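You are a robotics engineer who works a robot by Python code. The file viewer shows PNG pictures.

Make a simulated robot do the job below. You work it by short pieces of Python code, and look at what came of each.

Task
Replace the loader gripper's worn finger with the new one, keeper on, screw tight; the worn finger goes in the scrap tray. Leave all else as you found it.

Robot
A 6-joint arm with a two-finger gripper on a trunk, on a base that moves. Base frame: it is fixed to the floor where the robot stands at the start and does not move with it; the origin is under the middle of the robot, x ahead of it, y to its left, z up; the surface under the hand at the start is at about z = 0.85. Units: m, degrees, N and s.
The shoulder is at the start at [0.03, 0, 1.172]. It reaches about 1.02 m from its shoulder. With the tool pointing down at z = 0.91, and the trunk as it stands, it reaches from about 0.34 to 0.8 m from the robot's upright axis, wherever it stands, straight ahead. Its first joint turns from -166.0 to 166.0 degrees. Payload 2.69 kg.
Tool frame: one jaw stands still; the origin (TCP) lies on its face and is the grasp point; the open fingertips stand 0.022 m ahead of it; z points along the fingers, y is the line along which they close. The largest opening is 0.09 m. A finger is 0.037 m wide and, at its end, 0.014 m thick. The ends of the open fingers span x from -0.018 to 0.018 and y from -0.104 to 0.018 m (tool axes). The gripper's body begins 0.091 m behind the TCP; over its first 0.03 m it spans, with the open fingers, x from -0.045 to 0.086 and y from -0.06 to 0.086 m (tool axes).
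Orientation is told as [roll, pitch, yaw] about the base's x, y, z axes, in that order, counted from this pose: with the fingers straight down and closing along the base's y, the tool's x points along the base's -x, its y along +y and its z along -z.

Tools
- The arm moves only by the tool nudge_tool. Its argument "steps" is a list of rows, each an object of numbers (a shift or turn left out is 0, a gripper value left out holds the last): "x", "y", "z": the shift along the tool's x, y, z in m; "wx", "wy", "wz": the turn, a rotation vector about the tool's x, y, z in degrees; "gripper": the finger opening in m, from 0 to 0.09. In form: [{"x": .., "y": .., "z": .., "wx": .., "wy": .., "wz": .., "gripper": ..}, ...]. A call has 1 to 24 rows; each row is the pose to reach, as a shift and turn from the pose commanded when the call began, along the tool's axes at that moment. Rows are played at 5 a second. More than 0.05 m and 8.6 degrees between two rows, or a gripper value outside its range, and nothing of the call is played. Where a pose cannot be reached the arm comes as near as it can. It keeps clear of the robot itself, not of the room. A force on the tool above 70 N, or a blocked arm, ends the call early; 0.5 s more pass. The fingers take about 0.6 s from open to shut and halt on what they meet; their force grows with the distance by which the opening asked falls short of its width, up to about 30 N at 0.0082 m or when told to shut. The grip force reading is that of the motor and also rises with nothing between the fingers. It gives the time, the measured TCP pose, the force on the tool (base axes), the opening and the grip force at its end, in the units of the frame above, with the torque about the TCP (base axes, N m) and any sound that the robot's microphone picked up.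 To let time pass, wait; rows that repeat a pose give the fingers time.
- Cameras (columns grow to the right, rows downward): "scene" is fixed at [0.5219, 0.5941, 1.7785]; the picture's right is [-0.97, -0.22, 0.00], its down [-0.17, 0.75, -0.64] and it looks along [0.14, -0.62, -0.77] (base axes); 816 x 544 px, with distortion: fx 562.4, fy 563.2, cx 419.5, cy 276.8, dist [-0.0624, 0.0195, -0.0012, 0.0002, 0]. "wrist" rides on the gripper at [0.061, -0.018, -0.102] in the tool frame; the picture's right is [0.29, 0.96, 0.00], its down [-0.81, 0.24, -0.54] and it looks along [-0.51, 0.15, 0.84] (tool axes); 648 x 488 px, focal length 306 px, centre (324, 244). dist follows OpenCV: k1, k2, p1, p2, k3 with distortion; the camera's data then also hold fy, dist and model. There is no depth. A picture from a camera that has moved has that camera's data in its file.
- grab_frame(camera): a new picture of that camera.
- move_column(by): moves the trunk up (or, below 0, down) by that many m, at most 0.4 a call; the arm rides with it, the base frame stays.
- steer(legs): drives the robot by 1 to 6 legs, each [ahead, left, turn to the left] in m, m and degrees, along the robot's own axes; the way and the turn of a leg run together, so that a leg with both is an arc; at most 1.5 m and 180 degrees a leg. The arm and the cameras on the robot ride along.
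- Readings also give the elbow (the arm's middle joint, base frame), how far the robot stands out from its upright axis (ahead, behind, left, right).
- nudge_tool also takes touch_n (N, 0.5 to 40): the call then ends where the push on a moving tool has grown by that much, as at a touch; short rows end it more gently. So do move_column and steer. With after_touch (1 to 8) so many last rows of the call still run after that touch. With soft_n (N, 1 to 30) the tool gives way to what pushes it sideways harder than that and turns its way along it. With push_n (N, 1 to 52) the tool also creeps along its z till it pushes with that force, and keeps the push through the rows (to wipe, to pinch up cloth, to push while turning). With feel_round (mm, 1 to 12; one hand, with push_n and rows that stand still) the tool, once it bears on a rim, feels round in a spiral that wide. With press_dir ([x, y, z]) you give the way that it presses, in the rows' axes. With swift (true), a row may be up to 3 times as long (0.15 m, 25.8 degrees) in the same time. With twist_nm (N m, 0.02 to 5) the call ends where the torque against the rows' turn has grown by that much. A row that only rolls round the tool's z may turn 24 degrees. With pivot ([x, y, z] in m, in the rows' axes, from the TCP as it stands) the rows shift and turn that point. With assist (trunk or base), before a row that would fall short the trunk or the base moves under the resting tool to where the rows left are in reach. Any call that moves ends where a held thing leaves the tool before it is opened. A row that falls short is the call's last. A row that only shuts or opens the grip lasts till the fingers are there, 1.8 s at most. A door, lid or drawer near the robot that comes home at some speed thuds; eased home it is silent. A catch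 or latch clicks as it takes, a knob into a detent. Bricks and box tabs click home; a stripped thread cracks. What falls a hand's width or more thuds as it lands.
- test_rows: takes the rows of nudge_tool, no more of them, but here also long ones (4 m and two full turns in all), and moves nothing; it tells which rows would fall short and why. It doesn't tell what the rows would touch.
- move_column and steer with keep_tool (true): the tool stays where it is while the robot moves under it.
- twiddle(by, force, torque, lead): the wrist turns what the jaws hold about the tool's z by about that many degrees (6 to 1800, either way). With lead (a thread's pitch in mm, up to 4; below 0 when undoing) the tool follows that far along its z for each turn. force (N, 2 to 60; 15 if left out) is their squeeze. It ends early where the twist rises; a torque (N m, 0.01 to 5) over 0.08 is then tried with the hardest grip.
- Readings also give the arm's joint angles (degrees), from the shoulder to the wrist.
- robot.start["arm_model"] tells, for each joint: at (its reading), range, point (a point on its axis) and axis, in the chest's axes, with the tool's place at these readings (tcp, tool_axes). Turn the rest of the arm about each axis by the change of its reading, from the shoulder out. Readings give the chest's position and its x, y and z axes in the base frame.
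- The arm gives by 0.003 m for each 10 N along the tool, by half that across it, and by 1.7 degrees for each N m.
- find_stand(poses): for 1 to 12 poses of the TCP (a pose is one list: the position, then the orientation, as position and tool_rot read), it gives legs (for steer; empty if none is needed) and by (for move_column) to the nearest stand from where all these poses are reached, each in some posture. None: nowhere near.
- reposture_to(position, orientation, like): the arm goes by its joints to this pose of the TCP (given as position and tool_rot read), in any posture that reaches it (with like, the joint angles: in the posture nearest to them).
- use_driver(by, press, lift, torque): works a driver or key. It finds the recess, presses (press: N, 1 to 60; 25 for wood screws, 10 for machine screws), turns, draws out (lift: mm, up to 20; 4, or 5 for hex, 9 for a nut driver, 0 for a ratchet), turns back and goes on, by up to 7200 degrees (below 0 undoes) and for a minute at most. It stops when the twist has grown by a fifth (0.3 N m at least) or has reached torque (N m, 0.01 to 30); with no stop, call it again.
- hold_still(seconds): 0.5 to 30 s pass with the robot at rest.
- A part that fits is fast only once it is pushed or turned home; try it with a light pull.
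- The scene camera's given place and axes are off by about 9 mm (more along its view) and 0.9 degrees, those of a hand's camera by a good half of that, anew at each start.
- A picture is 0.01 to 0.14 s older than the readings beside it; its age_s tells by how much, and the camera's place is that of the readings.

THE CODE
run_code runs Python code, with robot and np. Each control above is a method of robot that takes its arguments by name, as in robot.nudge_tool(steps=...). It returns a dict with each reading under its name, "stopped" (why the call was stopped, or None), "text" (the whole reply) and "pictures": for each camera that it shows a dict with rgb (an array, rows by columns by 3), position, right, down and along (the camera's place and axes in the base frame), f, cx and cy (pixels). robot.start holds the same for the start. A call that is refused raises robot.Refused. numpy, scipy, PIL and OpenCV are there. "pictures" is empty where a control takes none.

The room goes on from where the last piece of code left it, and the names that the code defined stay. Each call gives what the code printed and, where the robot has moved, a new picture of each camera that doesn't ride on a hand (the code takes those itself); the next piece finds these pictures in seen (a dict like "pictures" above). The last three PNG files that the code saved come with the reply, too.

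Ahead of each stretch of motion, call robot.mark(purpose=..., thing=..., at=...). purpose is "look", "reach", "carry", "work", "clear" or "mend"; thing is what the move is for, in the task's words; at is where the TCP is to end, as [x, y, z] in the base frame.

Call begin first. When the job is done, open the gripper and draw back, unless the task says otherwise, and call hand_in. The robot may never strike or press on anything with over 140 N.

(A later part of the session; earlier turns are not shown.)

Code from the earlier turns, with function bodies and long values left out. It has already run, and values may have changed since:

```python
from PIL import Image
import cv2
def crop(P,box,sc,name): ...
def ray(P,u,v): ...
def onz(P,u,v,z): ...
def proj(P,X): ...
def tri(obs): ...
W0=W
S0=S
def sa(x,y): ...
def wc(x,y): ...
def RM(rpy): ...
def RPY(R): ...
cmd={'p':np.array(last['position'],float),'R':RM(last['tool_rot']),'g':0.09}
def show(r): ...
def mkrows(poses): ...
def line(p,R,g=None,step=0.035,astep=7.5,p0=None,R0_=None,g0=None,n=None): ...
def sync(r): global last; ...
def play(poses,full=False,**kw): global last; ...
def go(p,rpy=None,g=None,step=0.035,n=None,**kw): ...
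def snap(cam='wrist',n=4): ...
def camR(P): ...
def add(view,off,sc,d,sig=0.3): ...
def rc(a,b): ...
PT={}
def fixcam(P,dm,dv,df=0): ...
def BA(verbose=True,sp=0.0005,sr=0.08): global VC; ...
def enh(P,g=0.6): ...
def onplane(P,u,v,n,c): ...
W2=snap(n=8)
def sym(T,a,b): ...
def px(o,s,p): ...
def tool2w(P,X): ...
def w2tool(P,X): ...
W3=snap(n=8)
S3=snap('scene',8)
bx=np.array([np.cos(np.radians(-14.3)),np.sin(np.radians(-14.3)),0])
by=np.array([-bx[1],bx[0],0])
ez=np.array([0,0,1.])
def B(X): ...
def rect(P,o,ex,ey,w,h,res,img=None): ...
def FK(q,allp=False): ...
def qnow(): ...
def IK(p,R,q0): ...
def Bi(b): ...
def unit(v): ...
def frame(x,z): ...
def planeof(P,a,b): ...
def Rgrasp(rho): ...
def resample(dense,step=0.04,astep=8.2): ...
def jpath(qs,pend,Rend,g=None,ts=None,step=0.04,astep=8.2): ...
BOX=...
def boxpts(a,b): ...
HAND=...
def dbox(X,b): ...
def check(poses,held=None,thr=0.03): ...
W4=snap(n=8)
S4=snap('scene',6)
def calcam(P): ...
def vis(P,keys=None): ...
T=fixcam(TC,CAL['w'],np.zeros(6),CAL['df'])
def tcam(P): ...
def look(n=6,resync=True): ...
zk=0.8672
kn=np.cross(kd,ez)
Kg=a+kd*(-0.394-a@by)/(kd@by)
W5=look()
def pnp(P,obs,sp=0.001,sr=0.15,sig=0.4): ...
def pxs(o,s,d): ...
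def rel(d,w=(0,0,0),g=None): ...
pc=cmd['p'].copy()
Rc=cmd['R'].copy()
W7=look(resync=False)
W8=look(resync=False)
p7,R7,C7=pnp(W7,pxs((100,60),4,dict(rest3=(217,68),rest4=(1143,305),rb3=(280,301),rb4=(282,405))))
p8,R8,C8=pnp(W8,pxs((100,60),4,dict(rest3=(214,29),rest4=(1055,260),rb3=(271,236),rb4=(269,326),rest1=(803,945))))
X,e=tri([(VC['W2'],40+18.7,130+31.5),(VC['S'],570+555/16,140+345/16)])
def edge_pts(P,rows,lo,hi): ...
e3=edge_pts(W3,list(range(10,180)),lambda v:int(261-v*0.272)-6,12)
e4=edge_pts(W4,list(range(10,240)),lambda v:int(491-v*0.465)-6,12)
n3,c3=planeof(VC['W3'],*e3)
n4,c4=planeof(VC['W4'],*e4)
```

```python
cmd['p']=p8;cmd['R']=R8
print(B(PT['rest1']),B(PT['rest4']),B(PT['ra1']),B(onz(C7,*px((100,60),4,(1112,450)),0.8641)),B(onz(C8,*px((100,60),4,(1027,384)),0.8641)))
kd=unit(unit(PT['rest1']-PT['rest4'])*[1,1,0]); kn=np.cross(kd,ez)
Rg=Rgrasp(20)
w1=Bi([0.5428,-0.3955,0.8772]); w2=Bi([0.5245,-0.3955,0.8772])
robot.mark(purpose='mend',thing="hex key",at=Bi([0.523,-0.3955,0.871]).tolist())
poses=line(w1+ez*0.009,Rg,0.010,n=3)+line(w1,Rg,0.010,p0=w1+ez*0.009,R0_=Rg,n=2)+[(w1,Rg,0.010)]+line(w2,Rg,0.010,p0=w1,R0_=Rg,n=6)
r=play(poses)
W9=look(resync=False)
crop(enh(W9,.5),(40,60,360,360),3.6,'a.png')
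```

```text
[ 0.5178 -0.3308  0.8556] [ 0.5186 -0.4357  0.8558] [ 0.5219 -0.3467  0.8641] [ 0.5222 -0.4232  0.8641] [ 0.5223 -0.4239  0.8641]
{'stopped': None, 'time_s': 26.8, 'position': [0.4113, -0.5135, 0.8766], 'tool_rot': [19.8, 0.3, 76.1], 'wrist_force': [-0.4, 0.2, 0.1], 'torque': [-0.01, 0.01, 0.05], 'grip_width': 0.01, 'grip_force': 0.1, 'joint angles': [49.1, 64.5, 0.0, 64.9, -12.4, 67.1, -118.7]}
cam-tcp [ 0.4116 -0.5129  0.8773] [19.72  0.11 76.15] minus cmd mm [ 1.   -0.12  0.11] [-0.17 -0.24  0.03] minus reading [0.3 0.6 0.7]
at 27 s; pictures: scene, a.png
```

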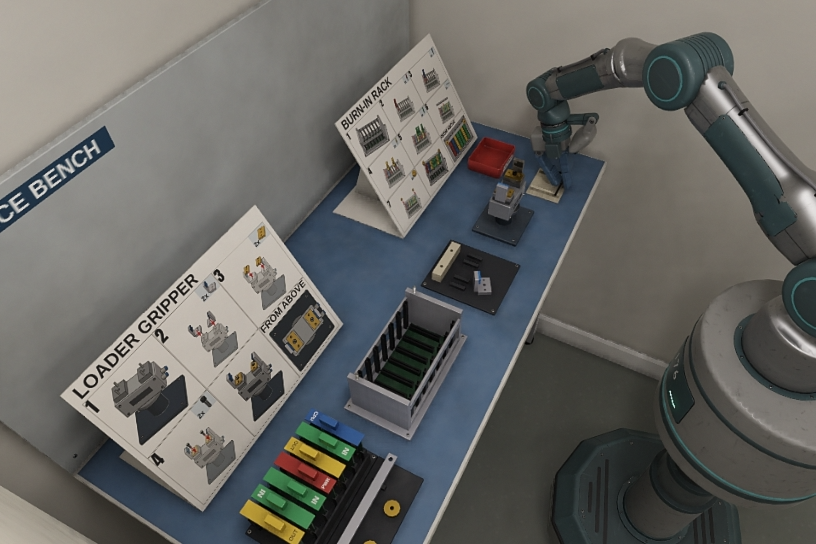

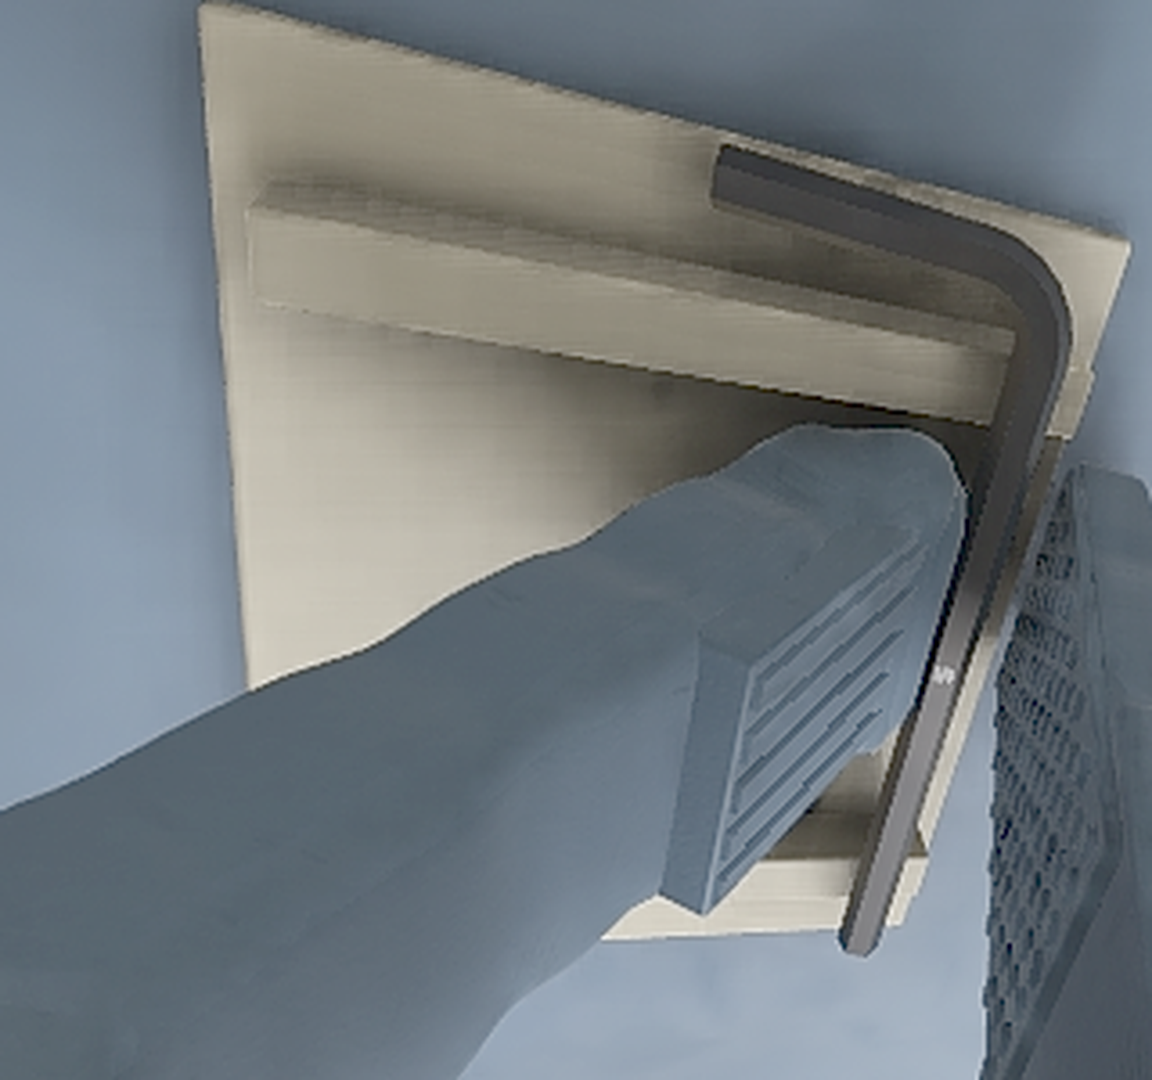

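```python
o=(40,60);s=3.6
p9,R9,C9=pnp(W9,pxs(o,s,dict(rest3=(200,8),rest4=(1131,245),rb3=(250,208),rb4=(259,302),rest1=(903,925),ra2=(928,857))))
print(B(p9),B(cmd['p']))
for q in [(993,425),(1050,432),(858,945),(867,855),(908,857)]:
    X=onz(C9,*px(o,s,q),zk); print(q,B(X),R9.T@(X-p9))
print('jaw',sym(T,px(o,s,(752,663)),px(o,s,(707,915)))[0],'closed',sym(T,px((100,60),4,(692,798)),px((100,60),4,(625,1070)))[0],'pinch',sym(T,px((100,60),4,(648,770)),px((100,60),4,(591,1046)))[0])
for z in (0.002,0.005,0.008): print('crest',onplane(T,*px(o,s,(950,590)),[0,0,1],z))
```

```text
pnp shift mm [-0.77 -0.37  0.01] [ 0.06 -0.04 -0.08] res px [-0.2 -0.7 -0.6  0.2  0.7  0.6 -0.3 -0.2 -0.3  0.3  0.7 -0.1] 
 tcp [ 0.4109 -0.5131  0.8774] [19.7   0.04 76.07]
[ 0.525  -0.3957  0.8774] [ 0.5245 -0.3955  0.8772]
(993, 425) [ 0.5328 -0.4177  0.8672] [ 0.022  -0.0107  0.007 ]
(1050, 432) [ 0.5264 -0.4179  0.8672] [ 0.0222 -0.0047  0.0092]
(858, 945) [ 0.5296 -0.3404  0.8672] [-0.0554 -0.0081  0.0079]
(867, 855) [ 0.5323 -0.3575  0.8672] [-0.0382 -0.0105  0.007 ]
(908, 857) [ 0.5265 -0.357   0.8672] [-0.0387 -0.0051  0.0089]
jaw [ 0.0132 -0.0255 -0.0324] closed [ 0.0129 -0.0185 -0.0362] pinch [ 0.013  -0.0216 -0.0345]
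crest [ 0.005  -0.0105  0.002 ]
crest [ 0.0034 -0.0102  0.005 ]
crest [ 0.0018 -0.01    0.008 ]
at 27 s; pictures: none, as the robot has not moved
```

```python
cmd['p']=p9.copy()
poses=[(Bi([0.5237,-0.3955,z]),Rg,0.010) for z in (0.875,0.872,0.869,0.867)]
r=play(poses+poses[-1:],full=True)
W10=look(resync=False)
crop(enh(W10,.5),(40,60,360,360),3.6,'a.png')
```

```text
time_s: 27.9
position: [0.4097, -0.5114, 0.8715]
tool_rot: [19.8, 0.3, 75.9]
wrist_force: [-4.3, 2.1, 13.6]
torque: [-0.02, 0.02, -0.09]
grip_width: 0.0097
grip_force: 0.2
joint angles: [49.2, 65.1, 0.0, 64.6, -12.5, 66.9, -118.4]
elbow: [0.2798, -0.2907, 1.308]
joints allow a turn about the tool's z of: [290.0, -50.0]
trunk travel left (down, up): [-0.24, 0.3]
robot x, y, heading: [0.0008, -0.0006, -0.2]
stands out: [0.553, 0.27, 0.27, 0.609]
chest position: [0.0014, -0.0013, 1.1707]
chest axes: [[1.0, -0.0001, -0.0017], [0.0001, 1.0, 0.0016], [0.0017, -0.0016, 1.0]]
stops so far: 1
cam-tcp [ 0.4104 -0.5125  0.8729] [19.75  0.23 76.  ] minus cmd mm [0.57 0.11 5.91] [-0.28 -0.19 -0.12] minus reading [ 0.7 -1.1  1.4]
at 28 s; pictures: scene, a.png
```

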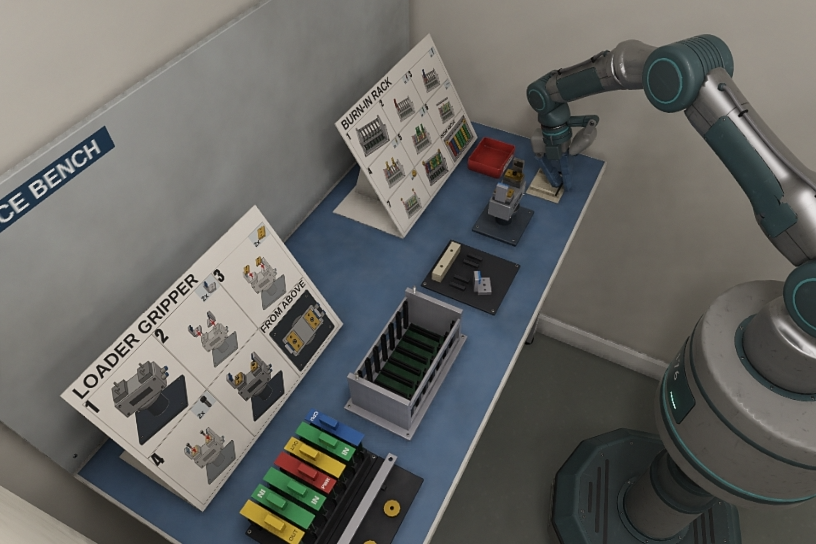

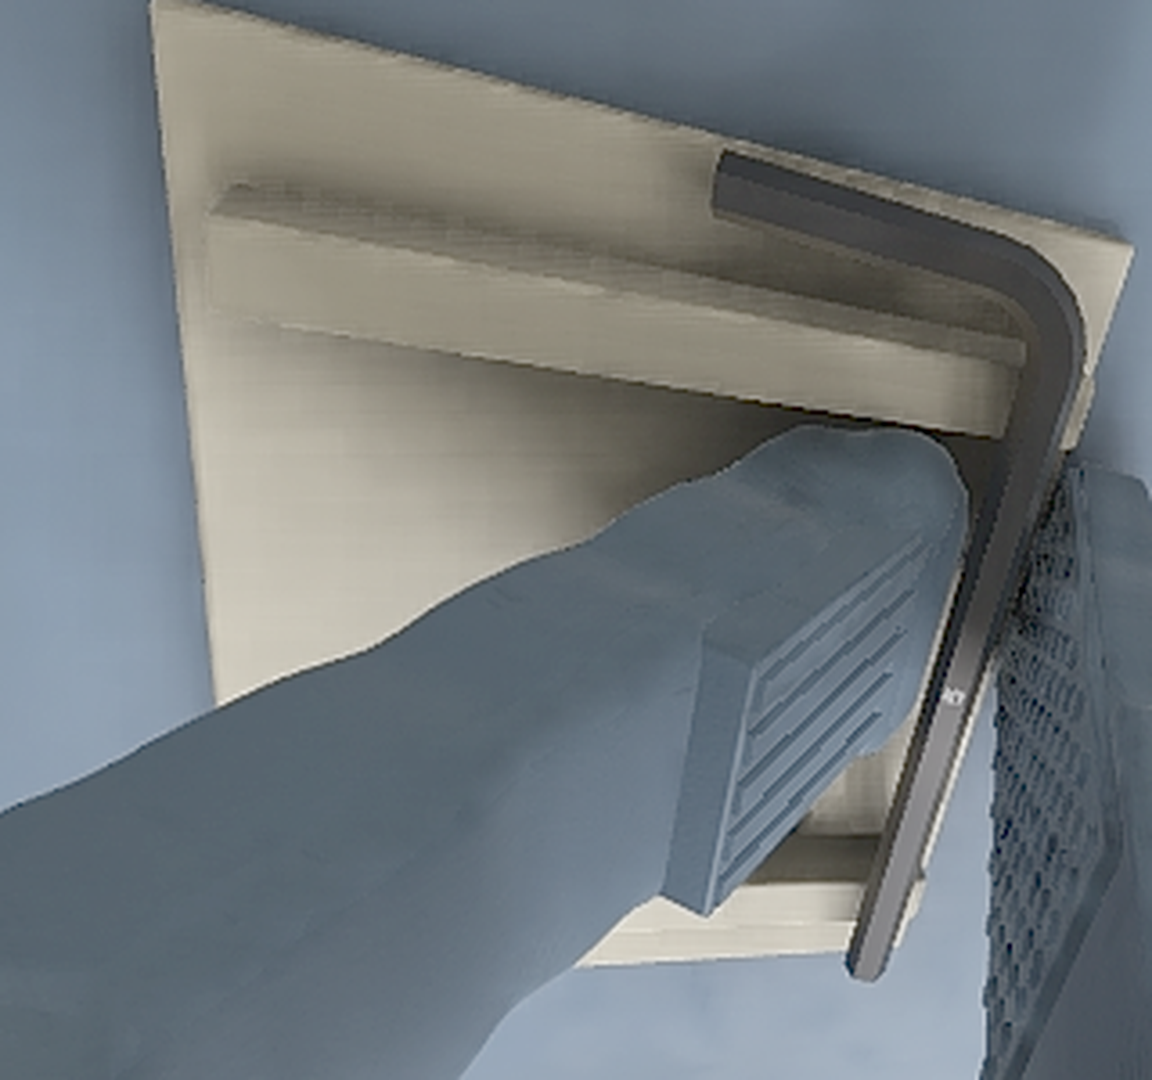

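```python
p10,R10,C10=pnp(W10,pxs(o,s,dict(rest3=(152,3),rest4=(1134,250),rb3=(208,210),rest1=(897,950),ra2=(925,880))))
print(B(p10),B(cmd['p']))
for q in [(1001,440),(1061,448),(866,970),(876,880),(917,882)]:
    X=onz(C10,*px(o,s,q),zk); print(q,B(X),R10.T@(X-p10))
```

```text
pnp shift mm [-1.13  0.4  -0.  ] [-0.06 -0.07  0.13] res px [ 0.1 -1.2 -0.7  0.3  0.1  1.2  0.2 -0.2  0.4  0. ] 
 tcp [ 0.4092 -0.5123  0.8728] [19.67  0.27 76.13]
[ 0.523  -0.3953  0.8728] [ 0.5237 -0.3955  0.867 ]
(1001, 440) [ 0.5316 -0.4176  0.8672] [ 0.0223 -0.0099  0.0025]
(1061, 448) [ 0.525  -0.4177  0.8672] [ 0.0224 -0.0037  0.0047]
(866, 970) [ 0.5276 -0.3404  0.8672] [-0.0549 -0.0065  0.0033]
(876, 880) [ 0.5302 -0.3574  0.8672] [-0.0379 -0.0089  0.0026]
(917, 882) [ 0.5246 -0.3568  0.8672] [-0.0385 -0.0036  0.0045]
at 28 s; pictures: none, as the robot has not moved
```

```python
Rg=Rgrasp(25.3)
pe=Bi([0.5256,-0.3955,0.8672])
poses=[(cmd['p']+ez*0.001,cmd['R'],0.0065)]+line(pe,Rg,0.0065,n=3)+[(pe,Rg,0.0065)]
r=play(poses)
W11=look(2,resync=False)
r=play([(pe,Rg,0.0)]*3)
W12=look(resync=False)
crop(enh(W11,.5),(40,60,360,360),3.6,'a.png');crop(enh(W12,.5),(40,60,360,360),3.6,'b.png')
```

```text
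{'stopped': None, 'time_s': 30.6, 'position': [0.4116, -0.5123, 0.8718], 'tool_rot': [25.2, 0.1, 76.0], 'wrist_force': [-6.4, 3.6, 14.5], 'torque': [0.04, -0.12, 0.02], 'grip_width': 0.0066, 'grip_force': 0.0, 'joint angles': [48.2, 69.0, 0.0, 57.5, -14.4, 75.0, -117.8]}
cam-tcp [ 0.4116 -0.5135  0.8726] [25.13  0.01 76.02] minus cmd mm [ 0.   -0.41  5.4 ] [-0.05 -0.17 -0.1 ] minus reading [ 0.  -1.2  0.8]
{'stopped': None, 'time_s': 31.5, 'position': [0.4118, -0.5124, 0.8706], 'tool_rot': [25.5, 0.1, 75.8], 'wrist_force': [-5.5, 0.9, 10.3], 'torque': [0.01, 0.13, -0.09], 'grip_width': 0.0051, 'grip_force': 28.3, 'joint angles': [48.2, 69.2, 0.0, 57.3, -14.5, 75.3, -117.6]}
cam-tcp [ 0.4111 -0.5125  0.8717] [25.48  0.04 75.92] minus cmd mm [-0.57  0.55  4.54] [ 0.01  0.18 -0.2 ] minus reading [-0.7 -0.1  1.1]
at 32 s; pictures: scene, a.png, b.png
```

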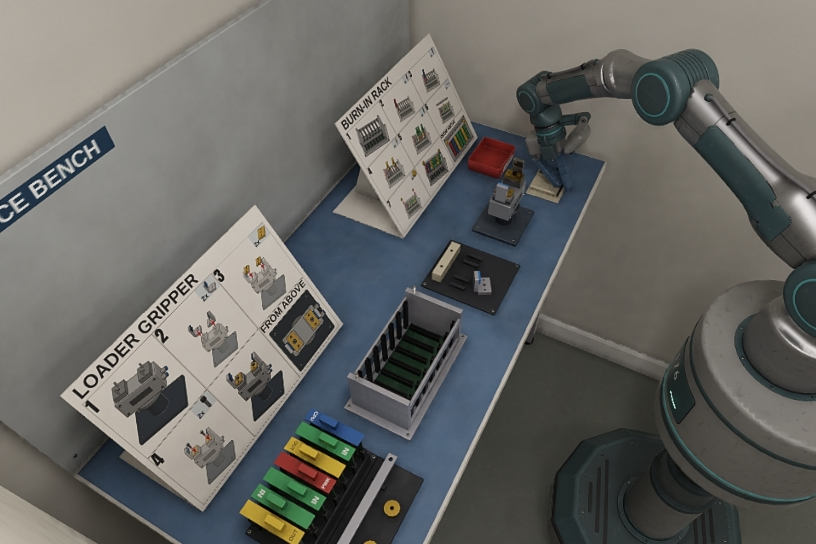

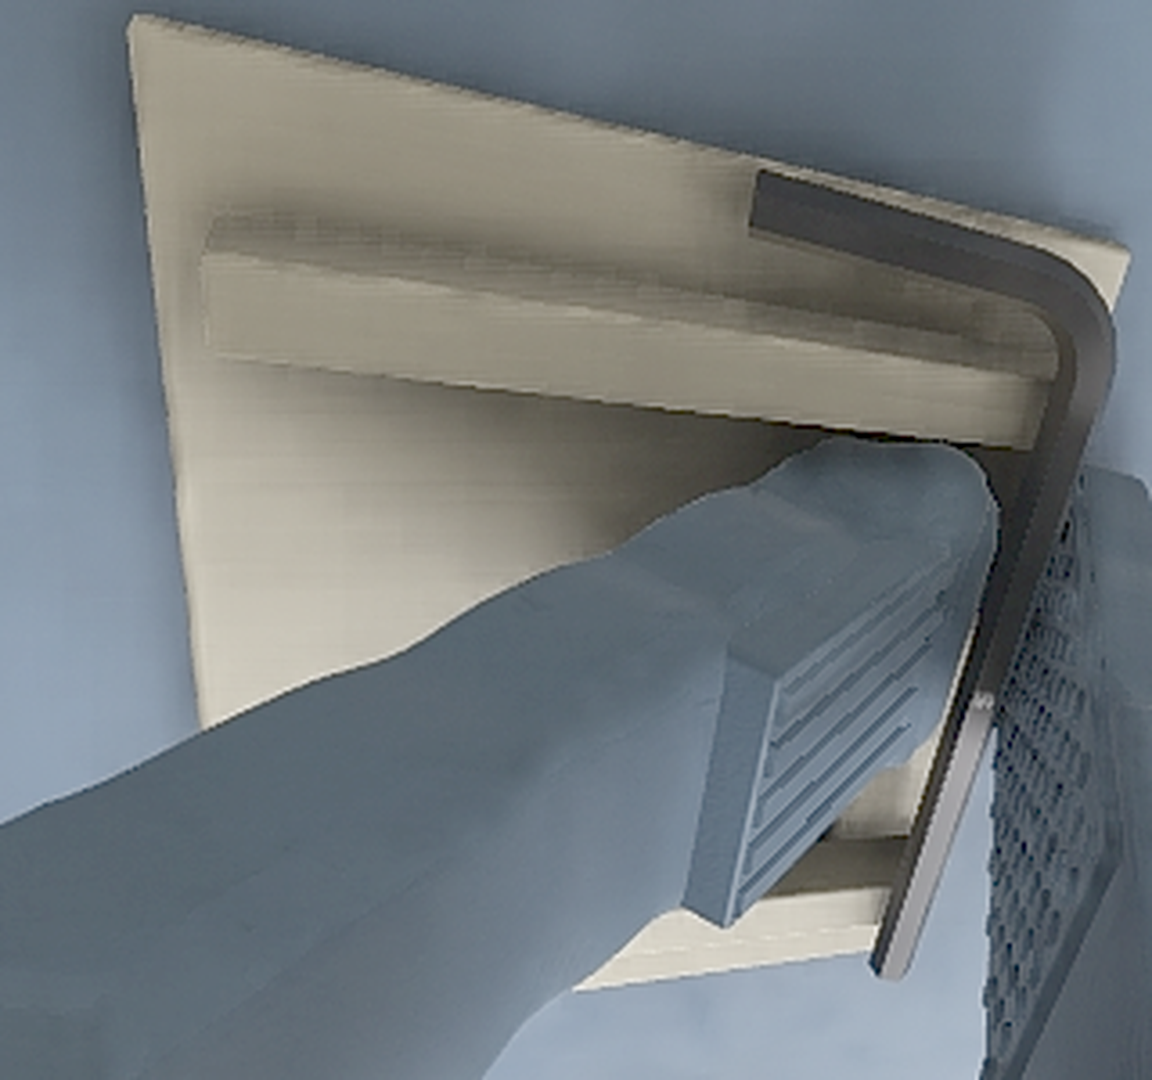

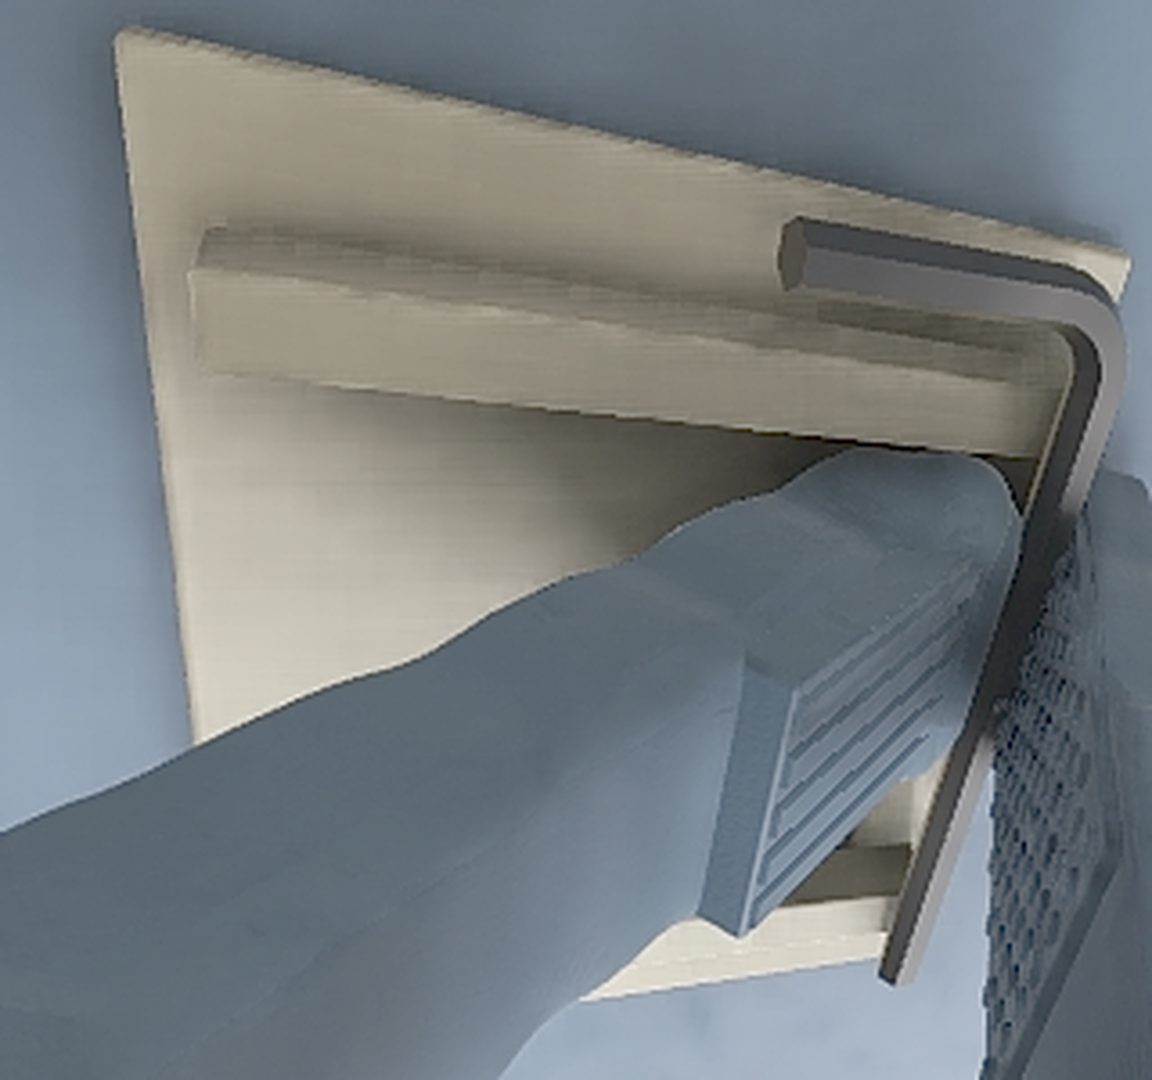

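```python
robot.mark(purpose='carry',thing="hex key",at=(PT['h2']+ez*0.045).tolist())
r=play([(pe+ez*0.0045,Rg,None),(pe+ez*0.008+kn*0.0015,Rg,None),(pe+ez*0.0105+kn*0.005,Rg,None),(pe+ez*0.0105+kn*0.008,Rg,None)])
W13=look(resync=False)
crop(enh(W13,.5),(40,60,360,360),3.6,'a.png')
```

```text
{'stopped': None, 'time_s': 32.8, 'position': [0.4181, -0.5143, 0.877], 'tool_rot': [25.0, 0.0, 76.0], 'wrist_force': [0.1, -0.2, 0.1], 'torque': [0.0, -0.03, -0.03], 'grip_width': 0.0051, 'grip_force': 27.6, 'joint angles': [47.8, 69.0, 0.0, 56.4, -14.1, 76.1, -117.9]}
cam-tcp [ 0.4201 -0.5145  0.8773] [25.17 -0.03 76.06] minus cmd mm [ 0.75  0.45 -0.41] [-0.   -0.14 -0.06] minus reading [ 2.  -0.2  0.3]
at 33 s; pictures: scene, a.png
```

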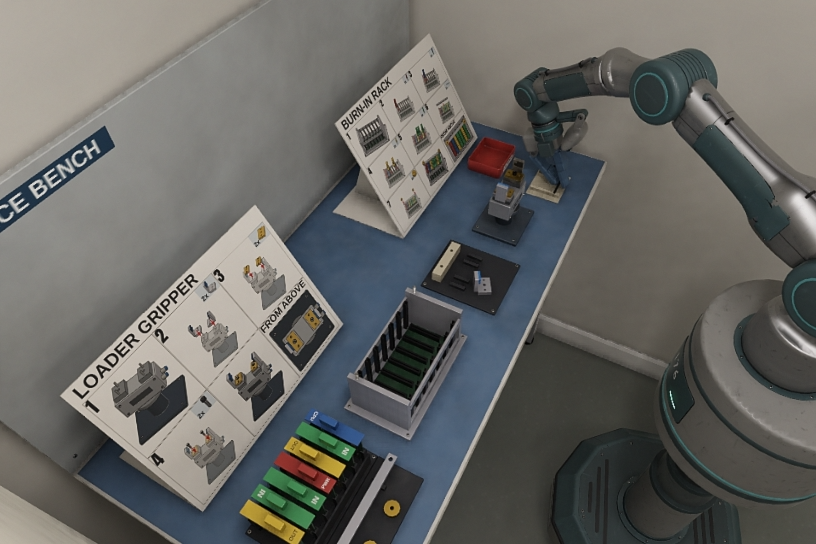

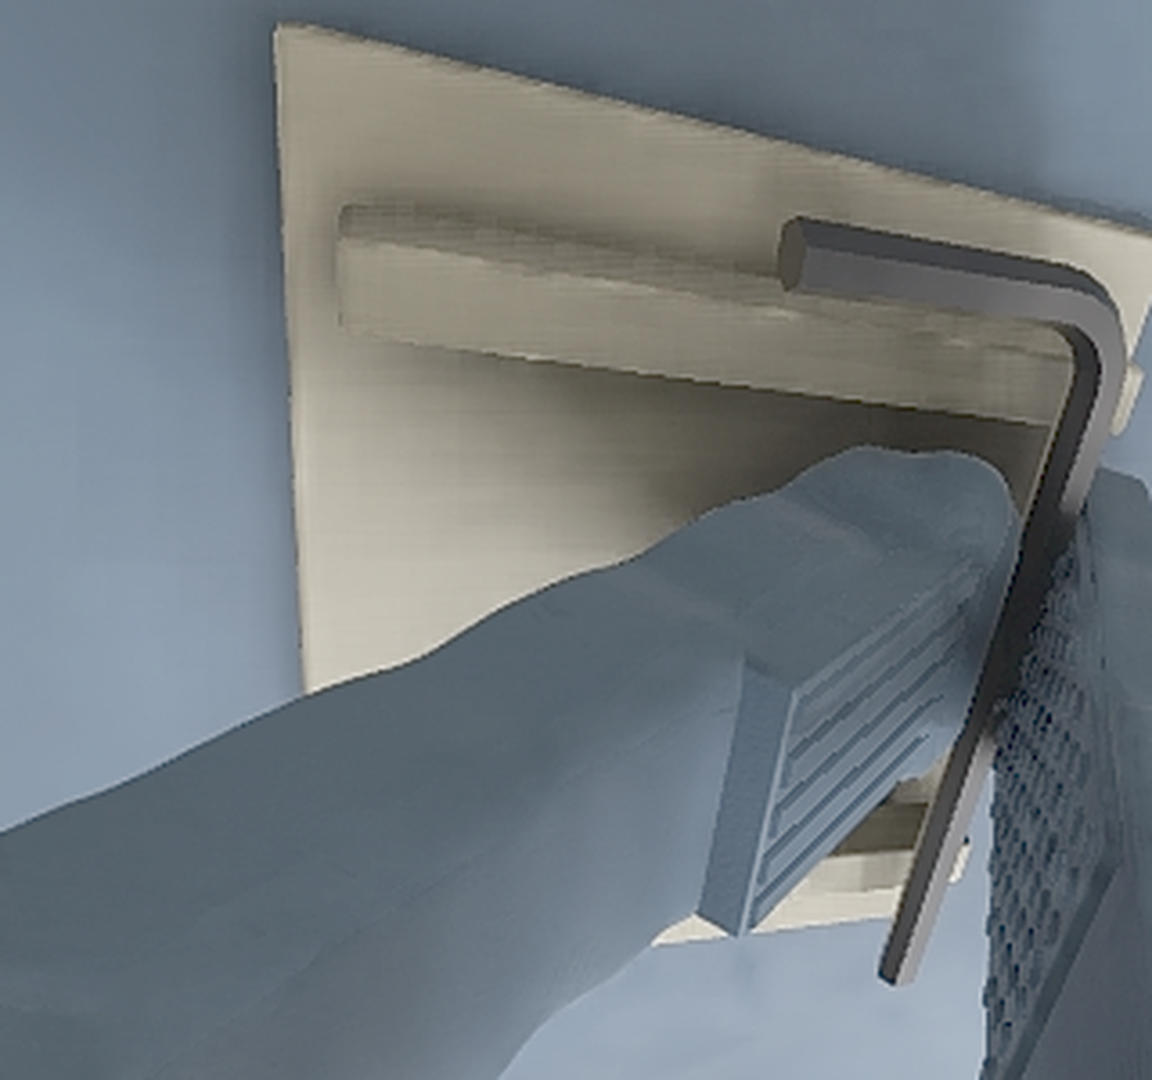

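```python
p12,R12,C12=pnp(W12,pxs(o,s,dict(rest3=(114,38),rest4=(1131,263),rb3=(190,269),rb4=(197,366))))
print('key z',R12.T@(Bi([0.5255,-0.3955,zk])-p12))
tipT=onplane(T,*px(o,s,(896,975)),[1,0,0],-0.0549); print(tipT)
print('bend',onplane(T,*px(o,s,(1125,303)),[0,0,1],tipT[2]))
held=[tipT,(0.037,-0.003,0.002),(0.037,-0.031,-0.014)]
def Rhor(a): d=np.cos(np.radians(a))*bx+np.sin(np.radians(a))*by; return frame(ez,d)
Rh=Rhor(-17); ph=PT['h2']+ez*0.014-Rh@tipT
qh=IK(ph,Rh,[7,66,116,-157,92,1]); print(qh,B(ph))
qa=IK(cmd['p'],cmd['R'],qnow())
qb=IK(Bi([0.52,-0.385,0.96]),Rgrasp(20),qa)
qd=IK(ph+ez*0.07+Bi([-0.01,-0.02,0]),Rhor(-23),qh)
print(qa,qb,qd)
qc=np.array([22,42,104,-85,68,-60.])
poses=jpath([qb,qc,qd,qh],ph,Rh)
check(poses,held,0.04)
for p,R,g in poses: print(B(p),B(R[:,2]).round(2),B(R[:,0]).round(2))
```

```text
pnp shift mm [-1.27 -0.72 -0.4 ] [-0.13 -0.19  0.09] res px [-0.6 -0.9 -0.6  0.   0.2  0.   0.8  0.9] 
 tcp [ 0.4099 -0.5135  0.871 ] [25.26  0.11 76.01]
key z [-0.0008 -0.0029  0.0029]
[-0.0549 -0.0024  0.0036]
bend [ 0.038  -0.0024  0.0036]
[   5.7082   62.3581  118.2855 -154.3919   90.7013    0.1684] [ 0.6668 -0.0024  0.9492]
[  47.7908   69.6569   55.0034  -14.2227   77.0006 -117.9906] [  48.6215   56.1815   68.1797  -11.854    72.4883 -119.4476] [   5.1818   51.9942  123.6229 -147.7978   86.4211   -2.4299]
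23 rows; end q [   6.   62.  118. -154.   91.    0.] {('body', 'loader'): (0.036, 5), ('mov', 'loader'): (0.028, 8), ('held', 'loader'): (0.009, 16), ('body', 'rack'): (0.027, 22), ('fix', 'newf'): (0.032, 22), ('mov', 'rack'): (0.039, 22), ('body', 'newf'): (0.021, 22), ('bullet', 'newf'): (0.006, 22), ('flange', 'newf'): (0.026, 22), ('held', 'kit'): (0.034, 22), ('held', 'block'): (0.014, 22)}
[ 0.5357 -0.3964  0.9165] [-0.37  0.   -0.93] [ 0. -1. -0.]
[ 0.5266 -0.3897  0.953 ] [-0.34 -0.   -0.94] [ 0.01 -1.    0.  ]
[ 0.5041 -0.3724  0.9726] [-0.39 -0.06 -0.92] [ 0.03 -1.    0.06]
[ 0.4943 -0.3633  0.9849] [-0.44 -0.19 -0.88] [ 0.08 -0.98  0.17]
[ 0.4909 -0.3576  0.9966] [-0.46 -0.31 -0.83] [ 0.14 -0.95  0.28]
[ 0.4923 -0.3531  1.0087] [-0.46 -0.44 -0.77] [ 0.2  -0.9   0.39]
[ 0.4982 -0.3482  1.0215] [-0.43 -0.56 -0.71] [ 0.26 -0.83  0.5 ]
[ 0.5081 -0.342   1.0344] [-0.38 -0.67 -0.64] [ 0.31 -0.74  0.59]
[ 0.521  -0.3339  1.0462] [-0.31 -0.76 -0.57] [ 0.36 -0.65  0.68]
[ 0.5366 -0.323   1.0572] [-0.22 -0.84 -0.5 ] [ 0.39 -0.54  0.75]
[ 0.5542 -0.3087  1.0662] [-0.11 -0.9  -0.43] [ 0.4  -0.43  0.81]
[ 0.5719 -0.2915  1.0716] [ 0.01 -0.93 -0.36] [ 0.41 -0.33  0.85]
[ 0.5886 -0.271   1.0736] [ 0.13 -0.95 -0.3 ] [ 0.39 -0.23  0.89]
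[ 0.6043 -0.2475  1.0741] [ 0.25 -0.94 -0.23] [ 0.36 -0.13  0.92]
[ 0.6187 -0.2211  1.0732] [ 0.37 -0.91 -0.18] [ 0.31 -0.06  0.95]
[ 0.6317 -0.1918  1.0705] [ 0.49 -0.86 -0.12] [0.26 0.01 0.97]
[ 0.6427 -0.1597  1.0659] [ 0.6  -0.8  -0.08] [0.19 0.04 0.98]
[ 0.6508 -0.1264  1.0594] [ 0.7  -0.71 -0.05] [0.13 0.06 0.99]
[ 0.656  -0.0917  1.0508] [ 0.79 -0.62 -0.02] [0.07 0.05 1.  ]
[ 0.658  -0.0571  1.0395] [ 0.86 -0.51 -0.01] [0.03 0.03 1.  ]
[ 0.6569 -0.0238  1.021 ] [ 0.92 -0.4  -0.  ] [0. 0. 1.]
[ 0.6594 -0.0059  0.9866] [ 0.95 -0.32 -0.  ] [ 0. -0.  1.]
[ 0.6668 -0.0024  0.9492] [ 0.96 -0.29  0.  ] [0. 0. 1.]
at 33 s; pictures: none, as the robot has not moved
```

```python
def scene_in_tool(W):
    p,R=tcam(W); C=dict(VC['S']); C['position']=R.T@(C['position']-p)
    for k in ('right','down','along'): C[k]=R.T@C[k]
    return C
def overlay(img,box,sc,C,segs,name,g=.7):
    im=Image.fromarray(enh(img,g)).crop(box); im=np.array(im.resize((int(im.width*sc),int(im.height*sc)),Image.LANCZOS))
    for a,b in segs:
        u=(proj(C,a)-box[:2])*sc;v=(proj(C,b)-box[:2])*sc
        cv2.line(im,tuple((u*16).astype(int)),tuple((v*16).astype(int)),(255,40,40),1,cv2.LINE_AA,4)
    Image.fromarray(im).save(name)
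def rectz(z,x0,x1,y0,y1): P=[(x0,y0,z),(x1,y0,z),(x1,y1,z),(x0,y1,z)]; return list(zip(P,P[1:]+P[:1]))
segs=rectz(-.091,-.045,.02,-.06,.025)+rectz(-.121,-.045,.02,-.06,.025)
overlay(S0,(520,90,650,240),7,scene_in_tool(W0),segs,'a.png'); overlay(S4,(490,60,610,210),7,scene_in_tool(W4),segs,'b.png')
print([B(onz(VC['W1'],*px((375,90),6,q),0.8985)) for q in [(826,540),(694,562),(821,593),(695,618)]])
```

```text
[array([0.5775, 0.0093, 0.8985]), array([ 0.5885, -0.0124,  0.8985]), array([0.5871, 0.0148, 0.8985]), array([ 0.5985, -0.0058,  0.8985])]
at 33 s; pictures: a.png, b.png
```

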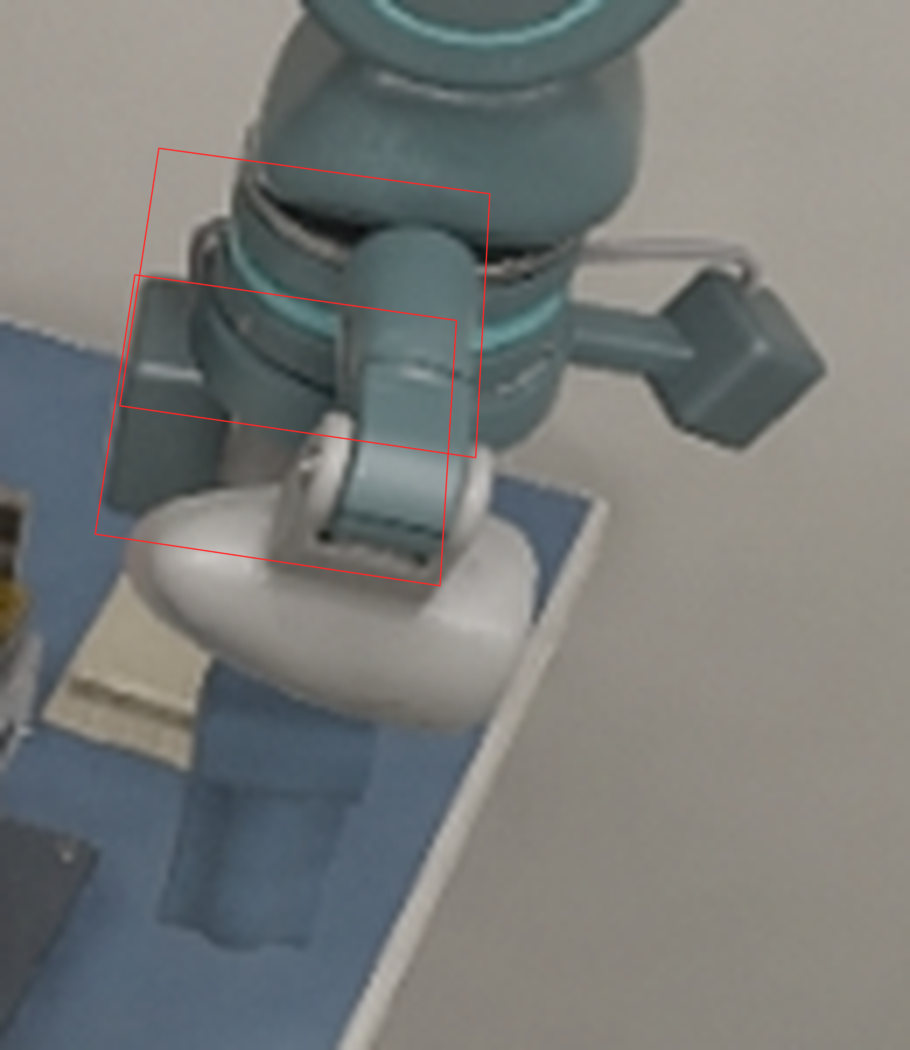

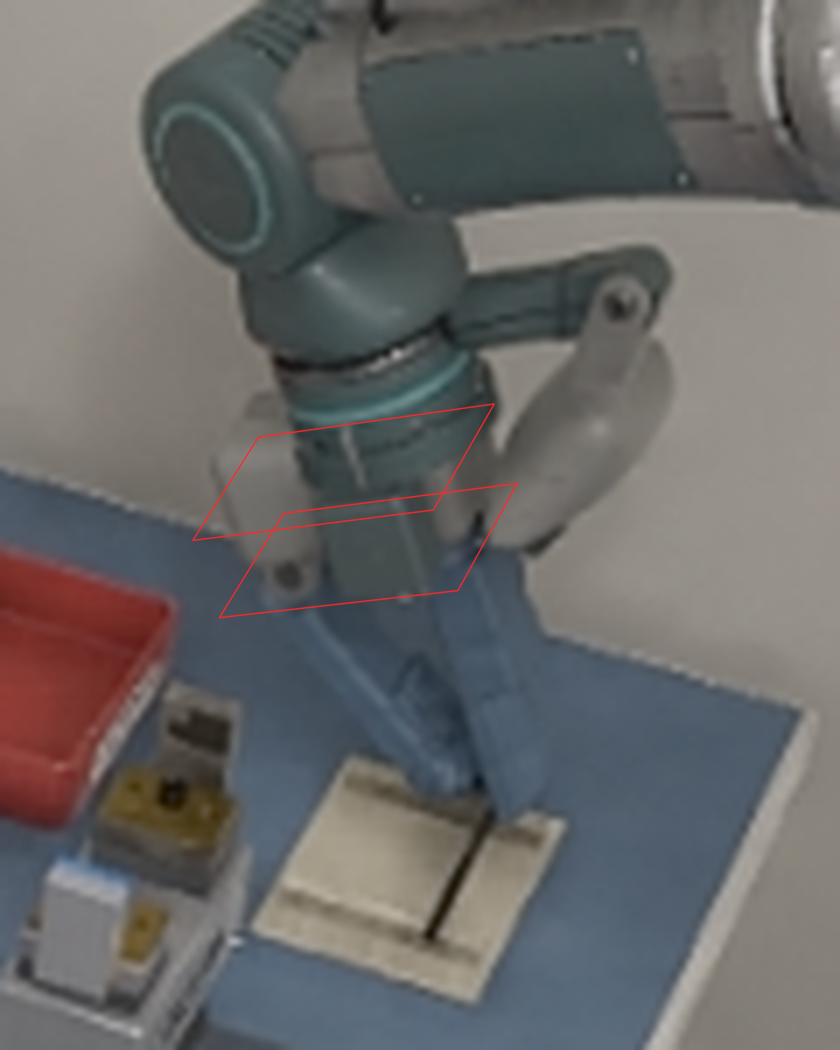

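```python
HAND['bullet']=boxpts((-.04,.035,-.18),(.04,.12,-.095)); HAND['body']=boxpts((-.02,-.06,-.13),(.02,.028,-.091)); HAND['box']=boxpts((-.045,-.016,-.128),(-.018,.016,-.092))
BOX['newf']=([0.577,-0.013,.85],[0.599,0.015,0.8985])
Rh=Rhor(-22); ph=PT['h2']+ez*0.010-Rh@tipT
qh=IK(ph,Rh,qh)
qd=IK(ph+ez*0.085+Bi([-0.012,-0.02,0]),Rhor(-26),qh)
qc=np.array([22,39,105,-85,68,-60.])
poses=jpath([qb,qc,qd,qh],ph,Rh,step=0.042,astep=8.3)
check(poses,held,0.035)
t=robot.test_rows(steps=mkrows(poses))['text']; print(t)
if len(poses)<=24 and t.startswith('every'):
    r=play(poses)
    W14=look(resync=False)
    crop(enh(W14,.7),(0,0,648,488),2,'a.png'); print(vis(W14,['h1','h2','kFL','kFR','blk1','blk3','blk4']),proj(T,tipT))
```

```text
22 rows; end q [   3.   63.  116. -147.   90.   -0.] {('held', 'loader'): (0.031, 15), ('body', 'rack'): (0.018, 21), ('fix', 'newf'): (0.028, 21), ('mov', 'rack'): (0.033, 21), ('body', 'newf'): (0.027, 21), ('bullet', 'newf'): (0.013, 21), ('box', 'newf'): (0.003, 21), ('flange', 'rack'): (0.031, 21), ('held', 'kit'): (0.03, 21), ('held', 'block'): (0.01, 21)}
every row is in reach
{'stopped': None, 'time_s': 38.3, 'position': [0.648, -0.1648, 0.9429], 'tool_rot': [173.0, 89.8, -43.3], 'wrist_force': [-0.4, 0.6, 0.8], 'torque': [0.03, 0.02, 0.0], 'grip_width': 0.0051, 'grip_force': 28.8, 'joint angles': [3.2, 63.4, 0.0, 116.1, -146.8, 89.9, -0.2]}
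cam-tcp [ 0.6472 -0.1661  0.9431] [154.74  89.85 -61.57] minus cmd mm [ 1.63  0.6  -2.15] [-0.13 -0.07 -0.01] minus reading [-0.8 -1.3  0.2]
{'h1': array([369.5, 333.4]), 'h2': array([287.8, 343.7]), 'kFL': array([188.9, 351.7]), 'kFR': array([397.5, 326.5]), 'blk1': array([395.1, 317. ]), 'blk3': array([238.6, 368.4]), 'blk4': array([411.5, 341.7])} [288.8889 330.8333]
at 38 s; pictures: scene, a.png
```

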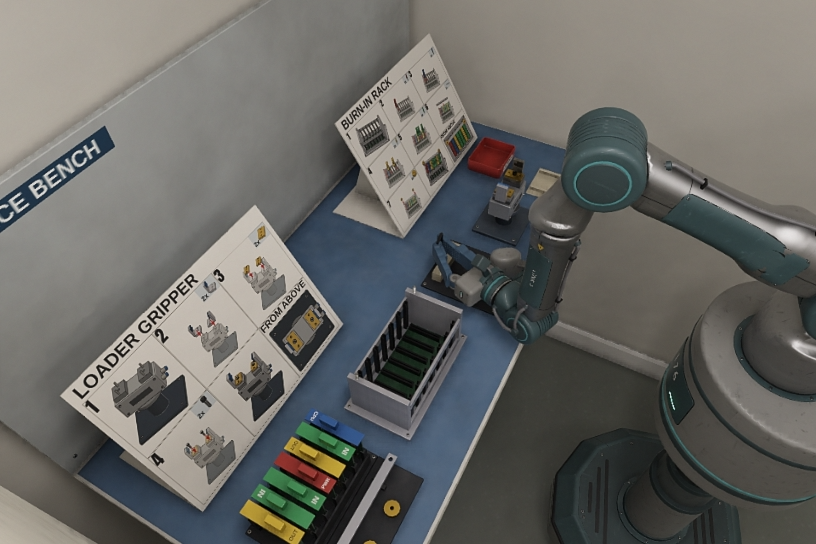

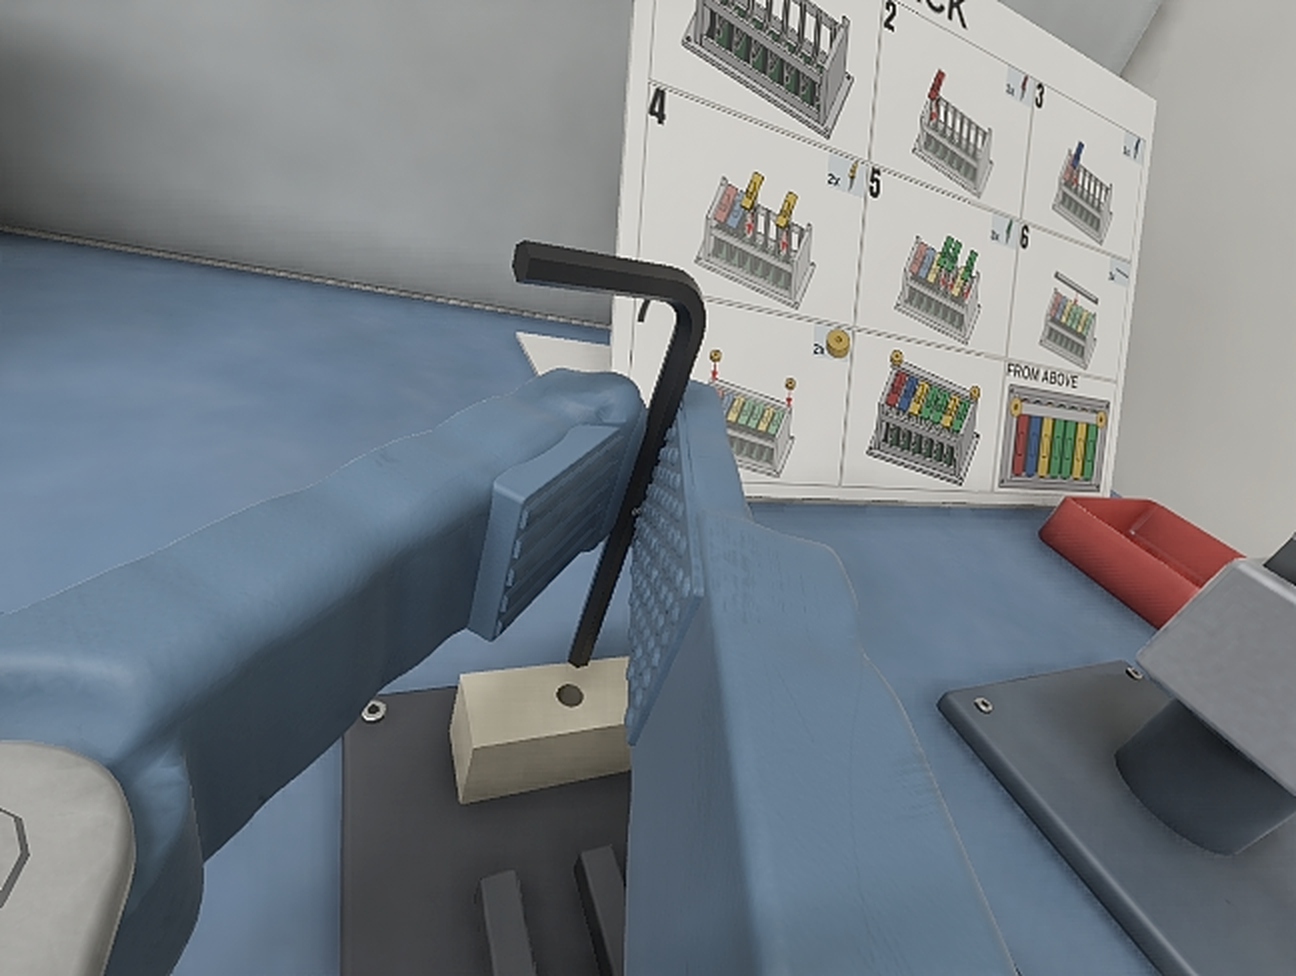

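```python
crop(enh(W14,.7),(175,310,325,410),8,'a.png'); crop(enh(W14,.7),(460,320,590,380),8,'b.png')
```

```text
at 38 s; pictures: a.png, b.png
```

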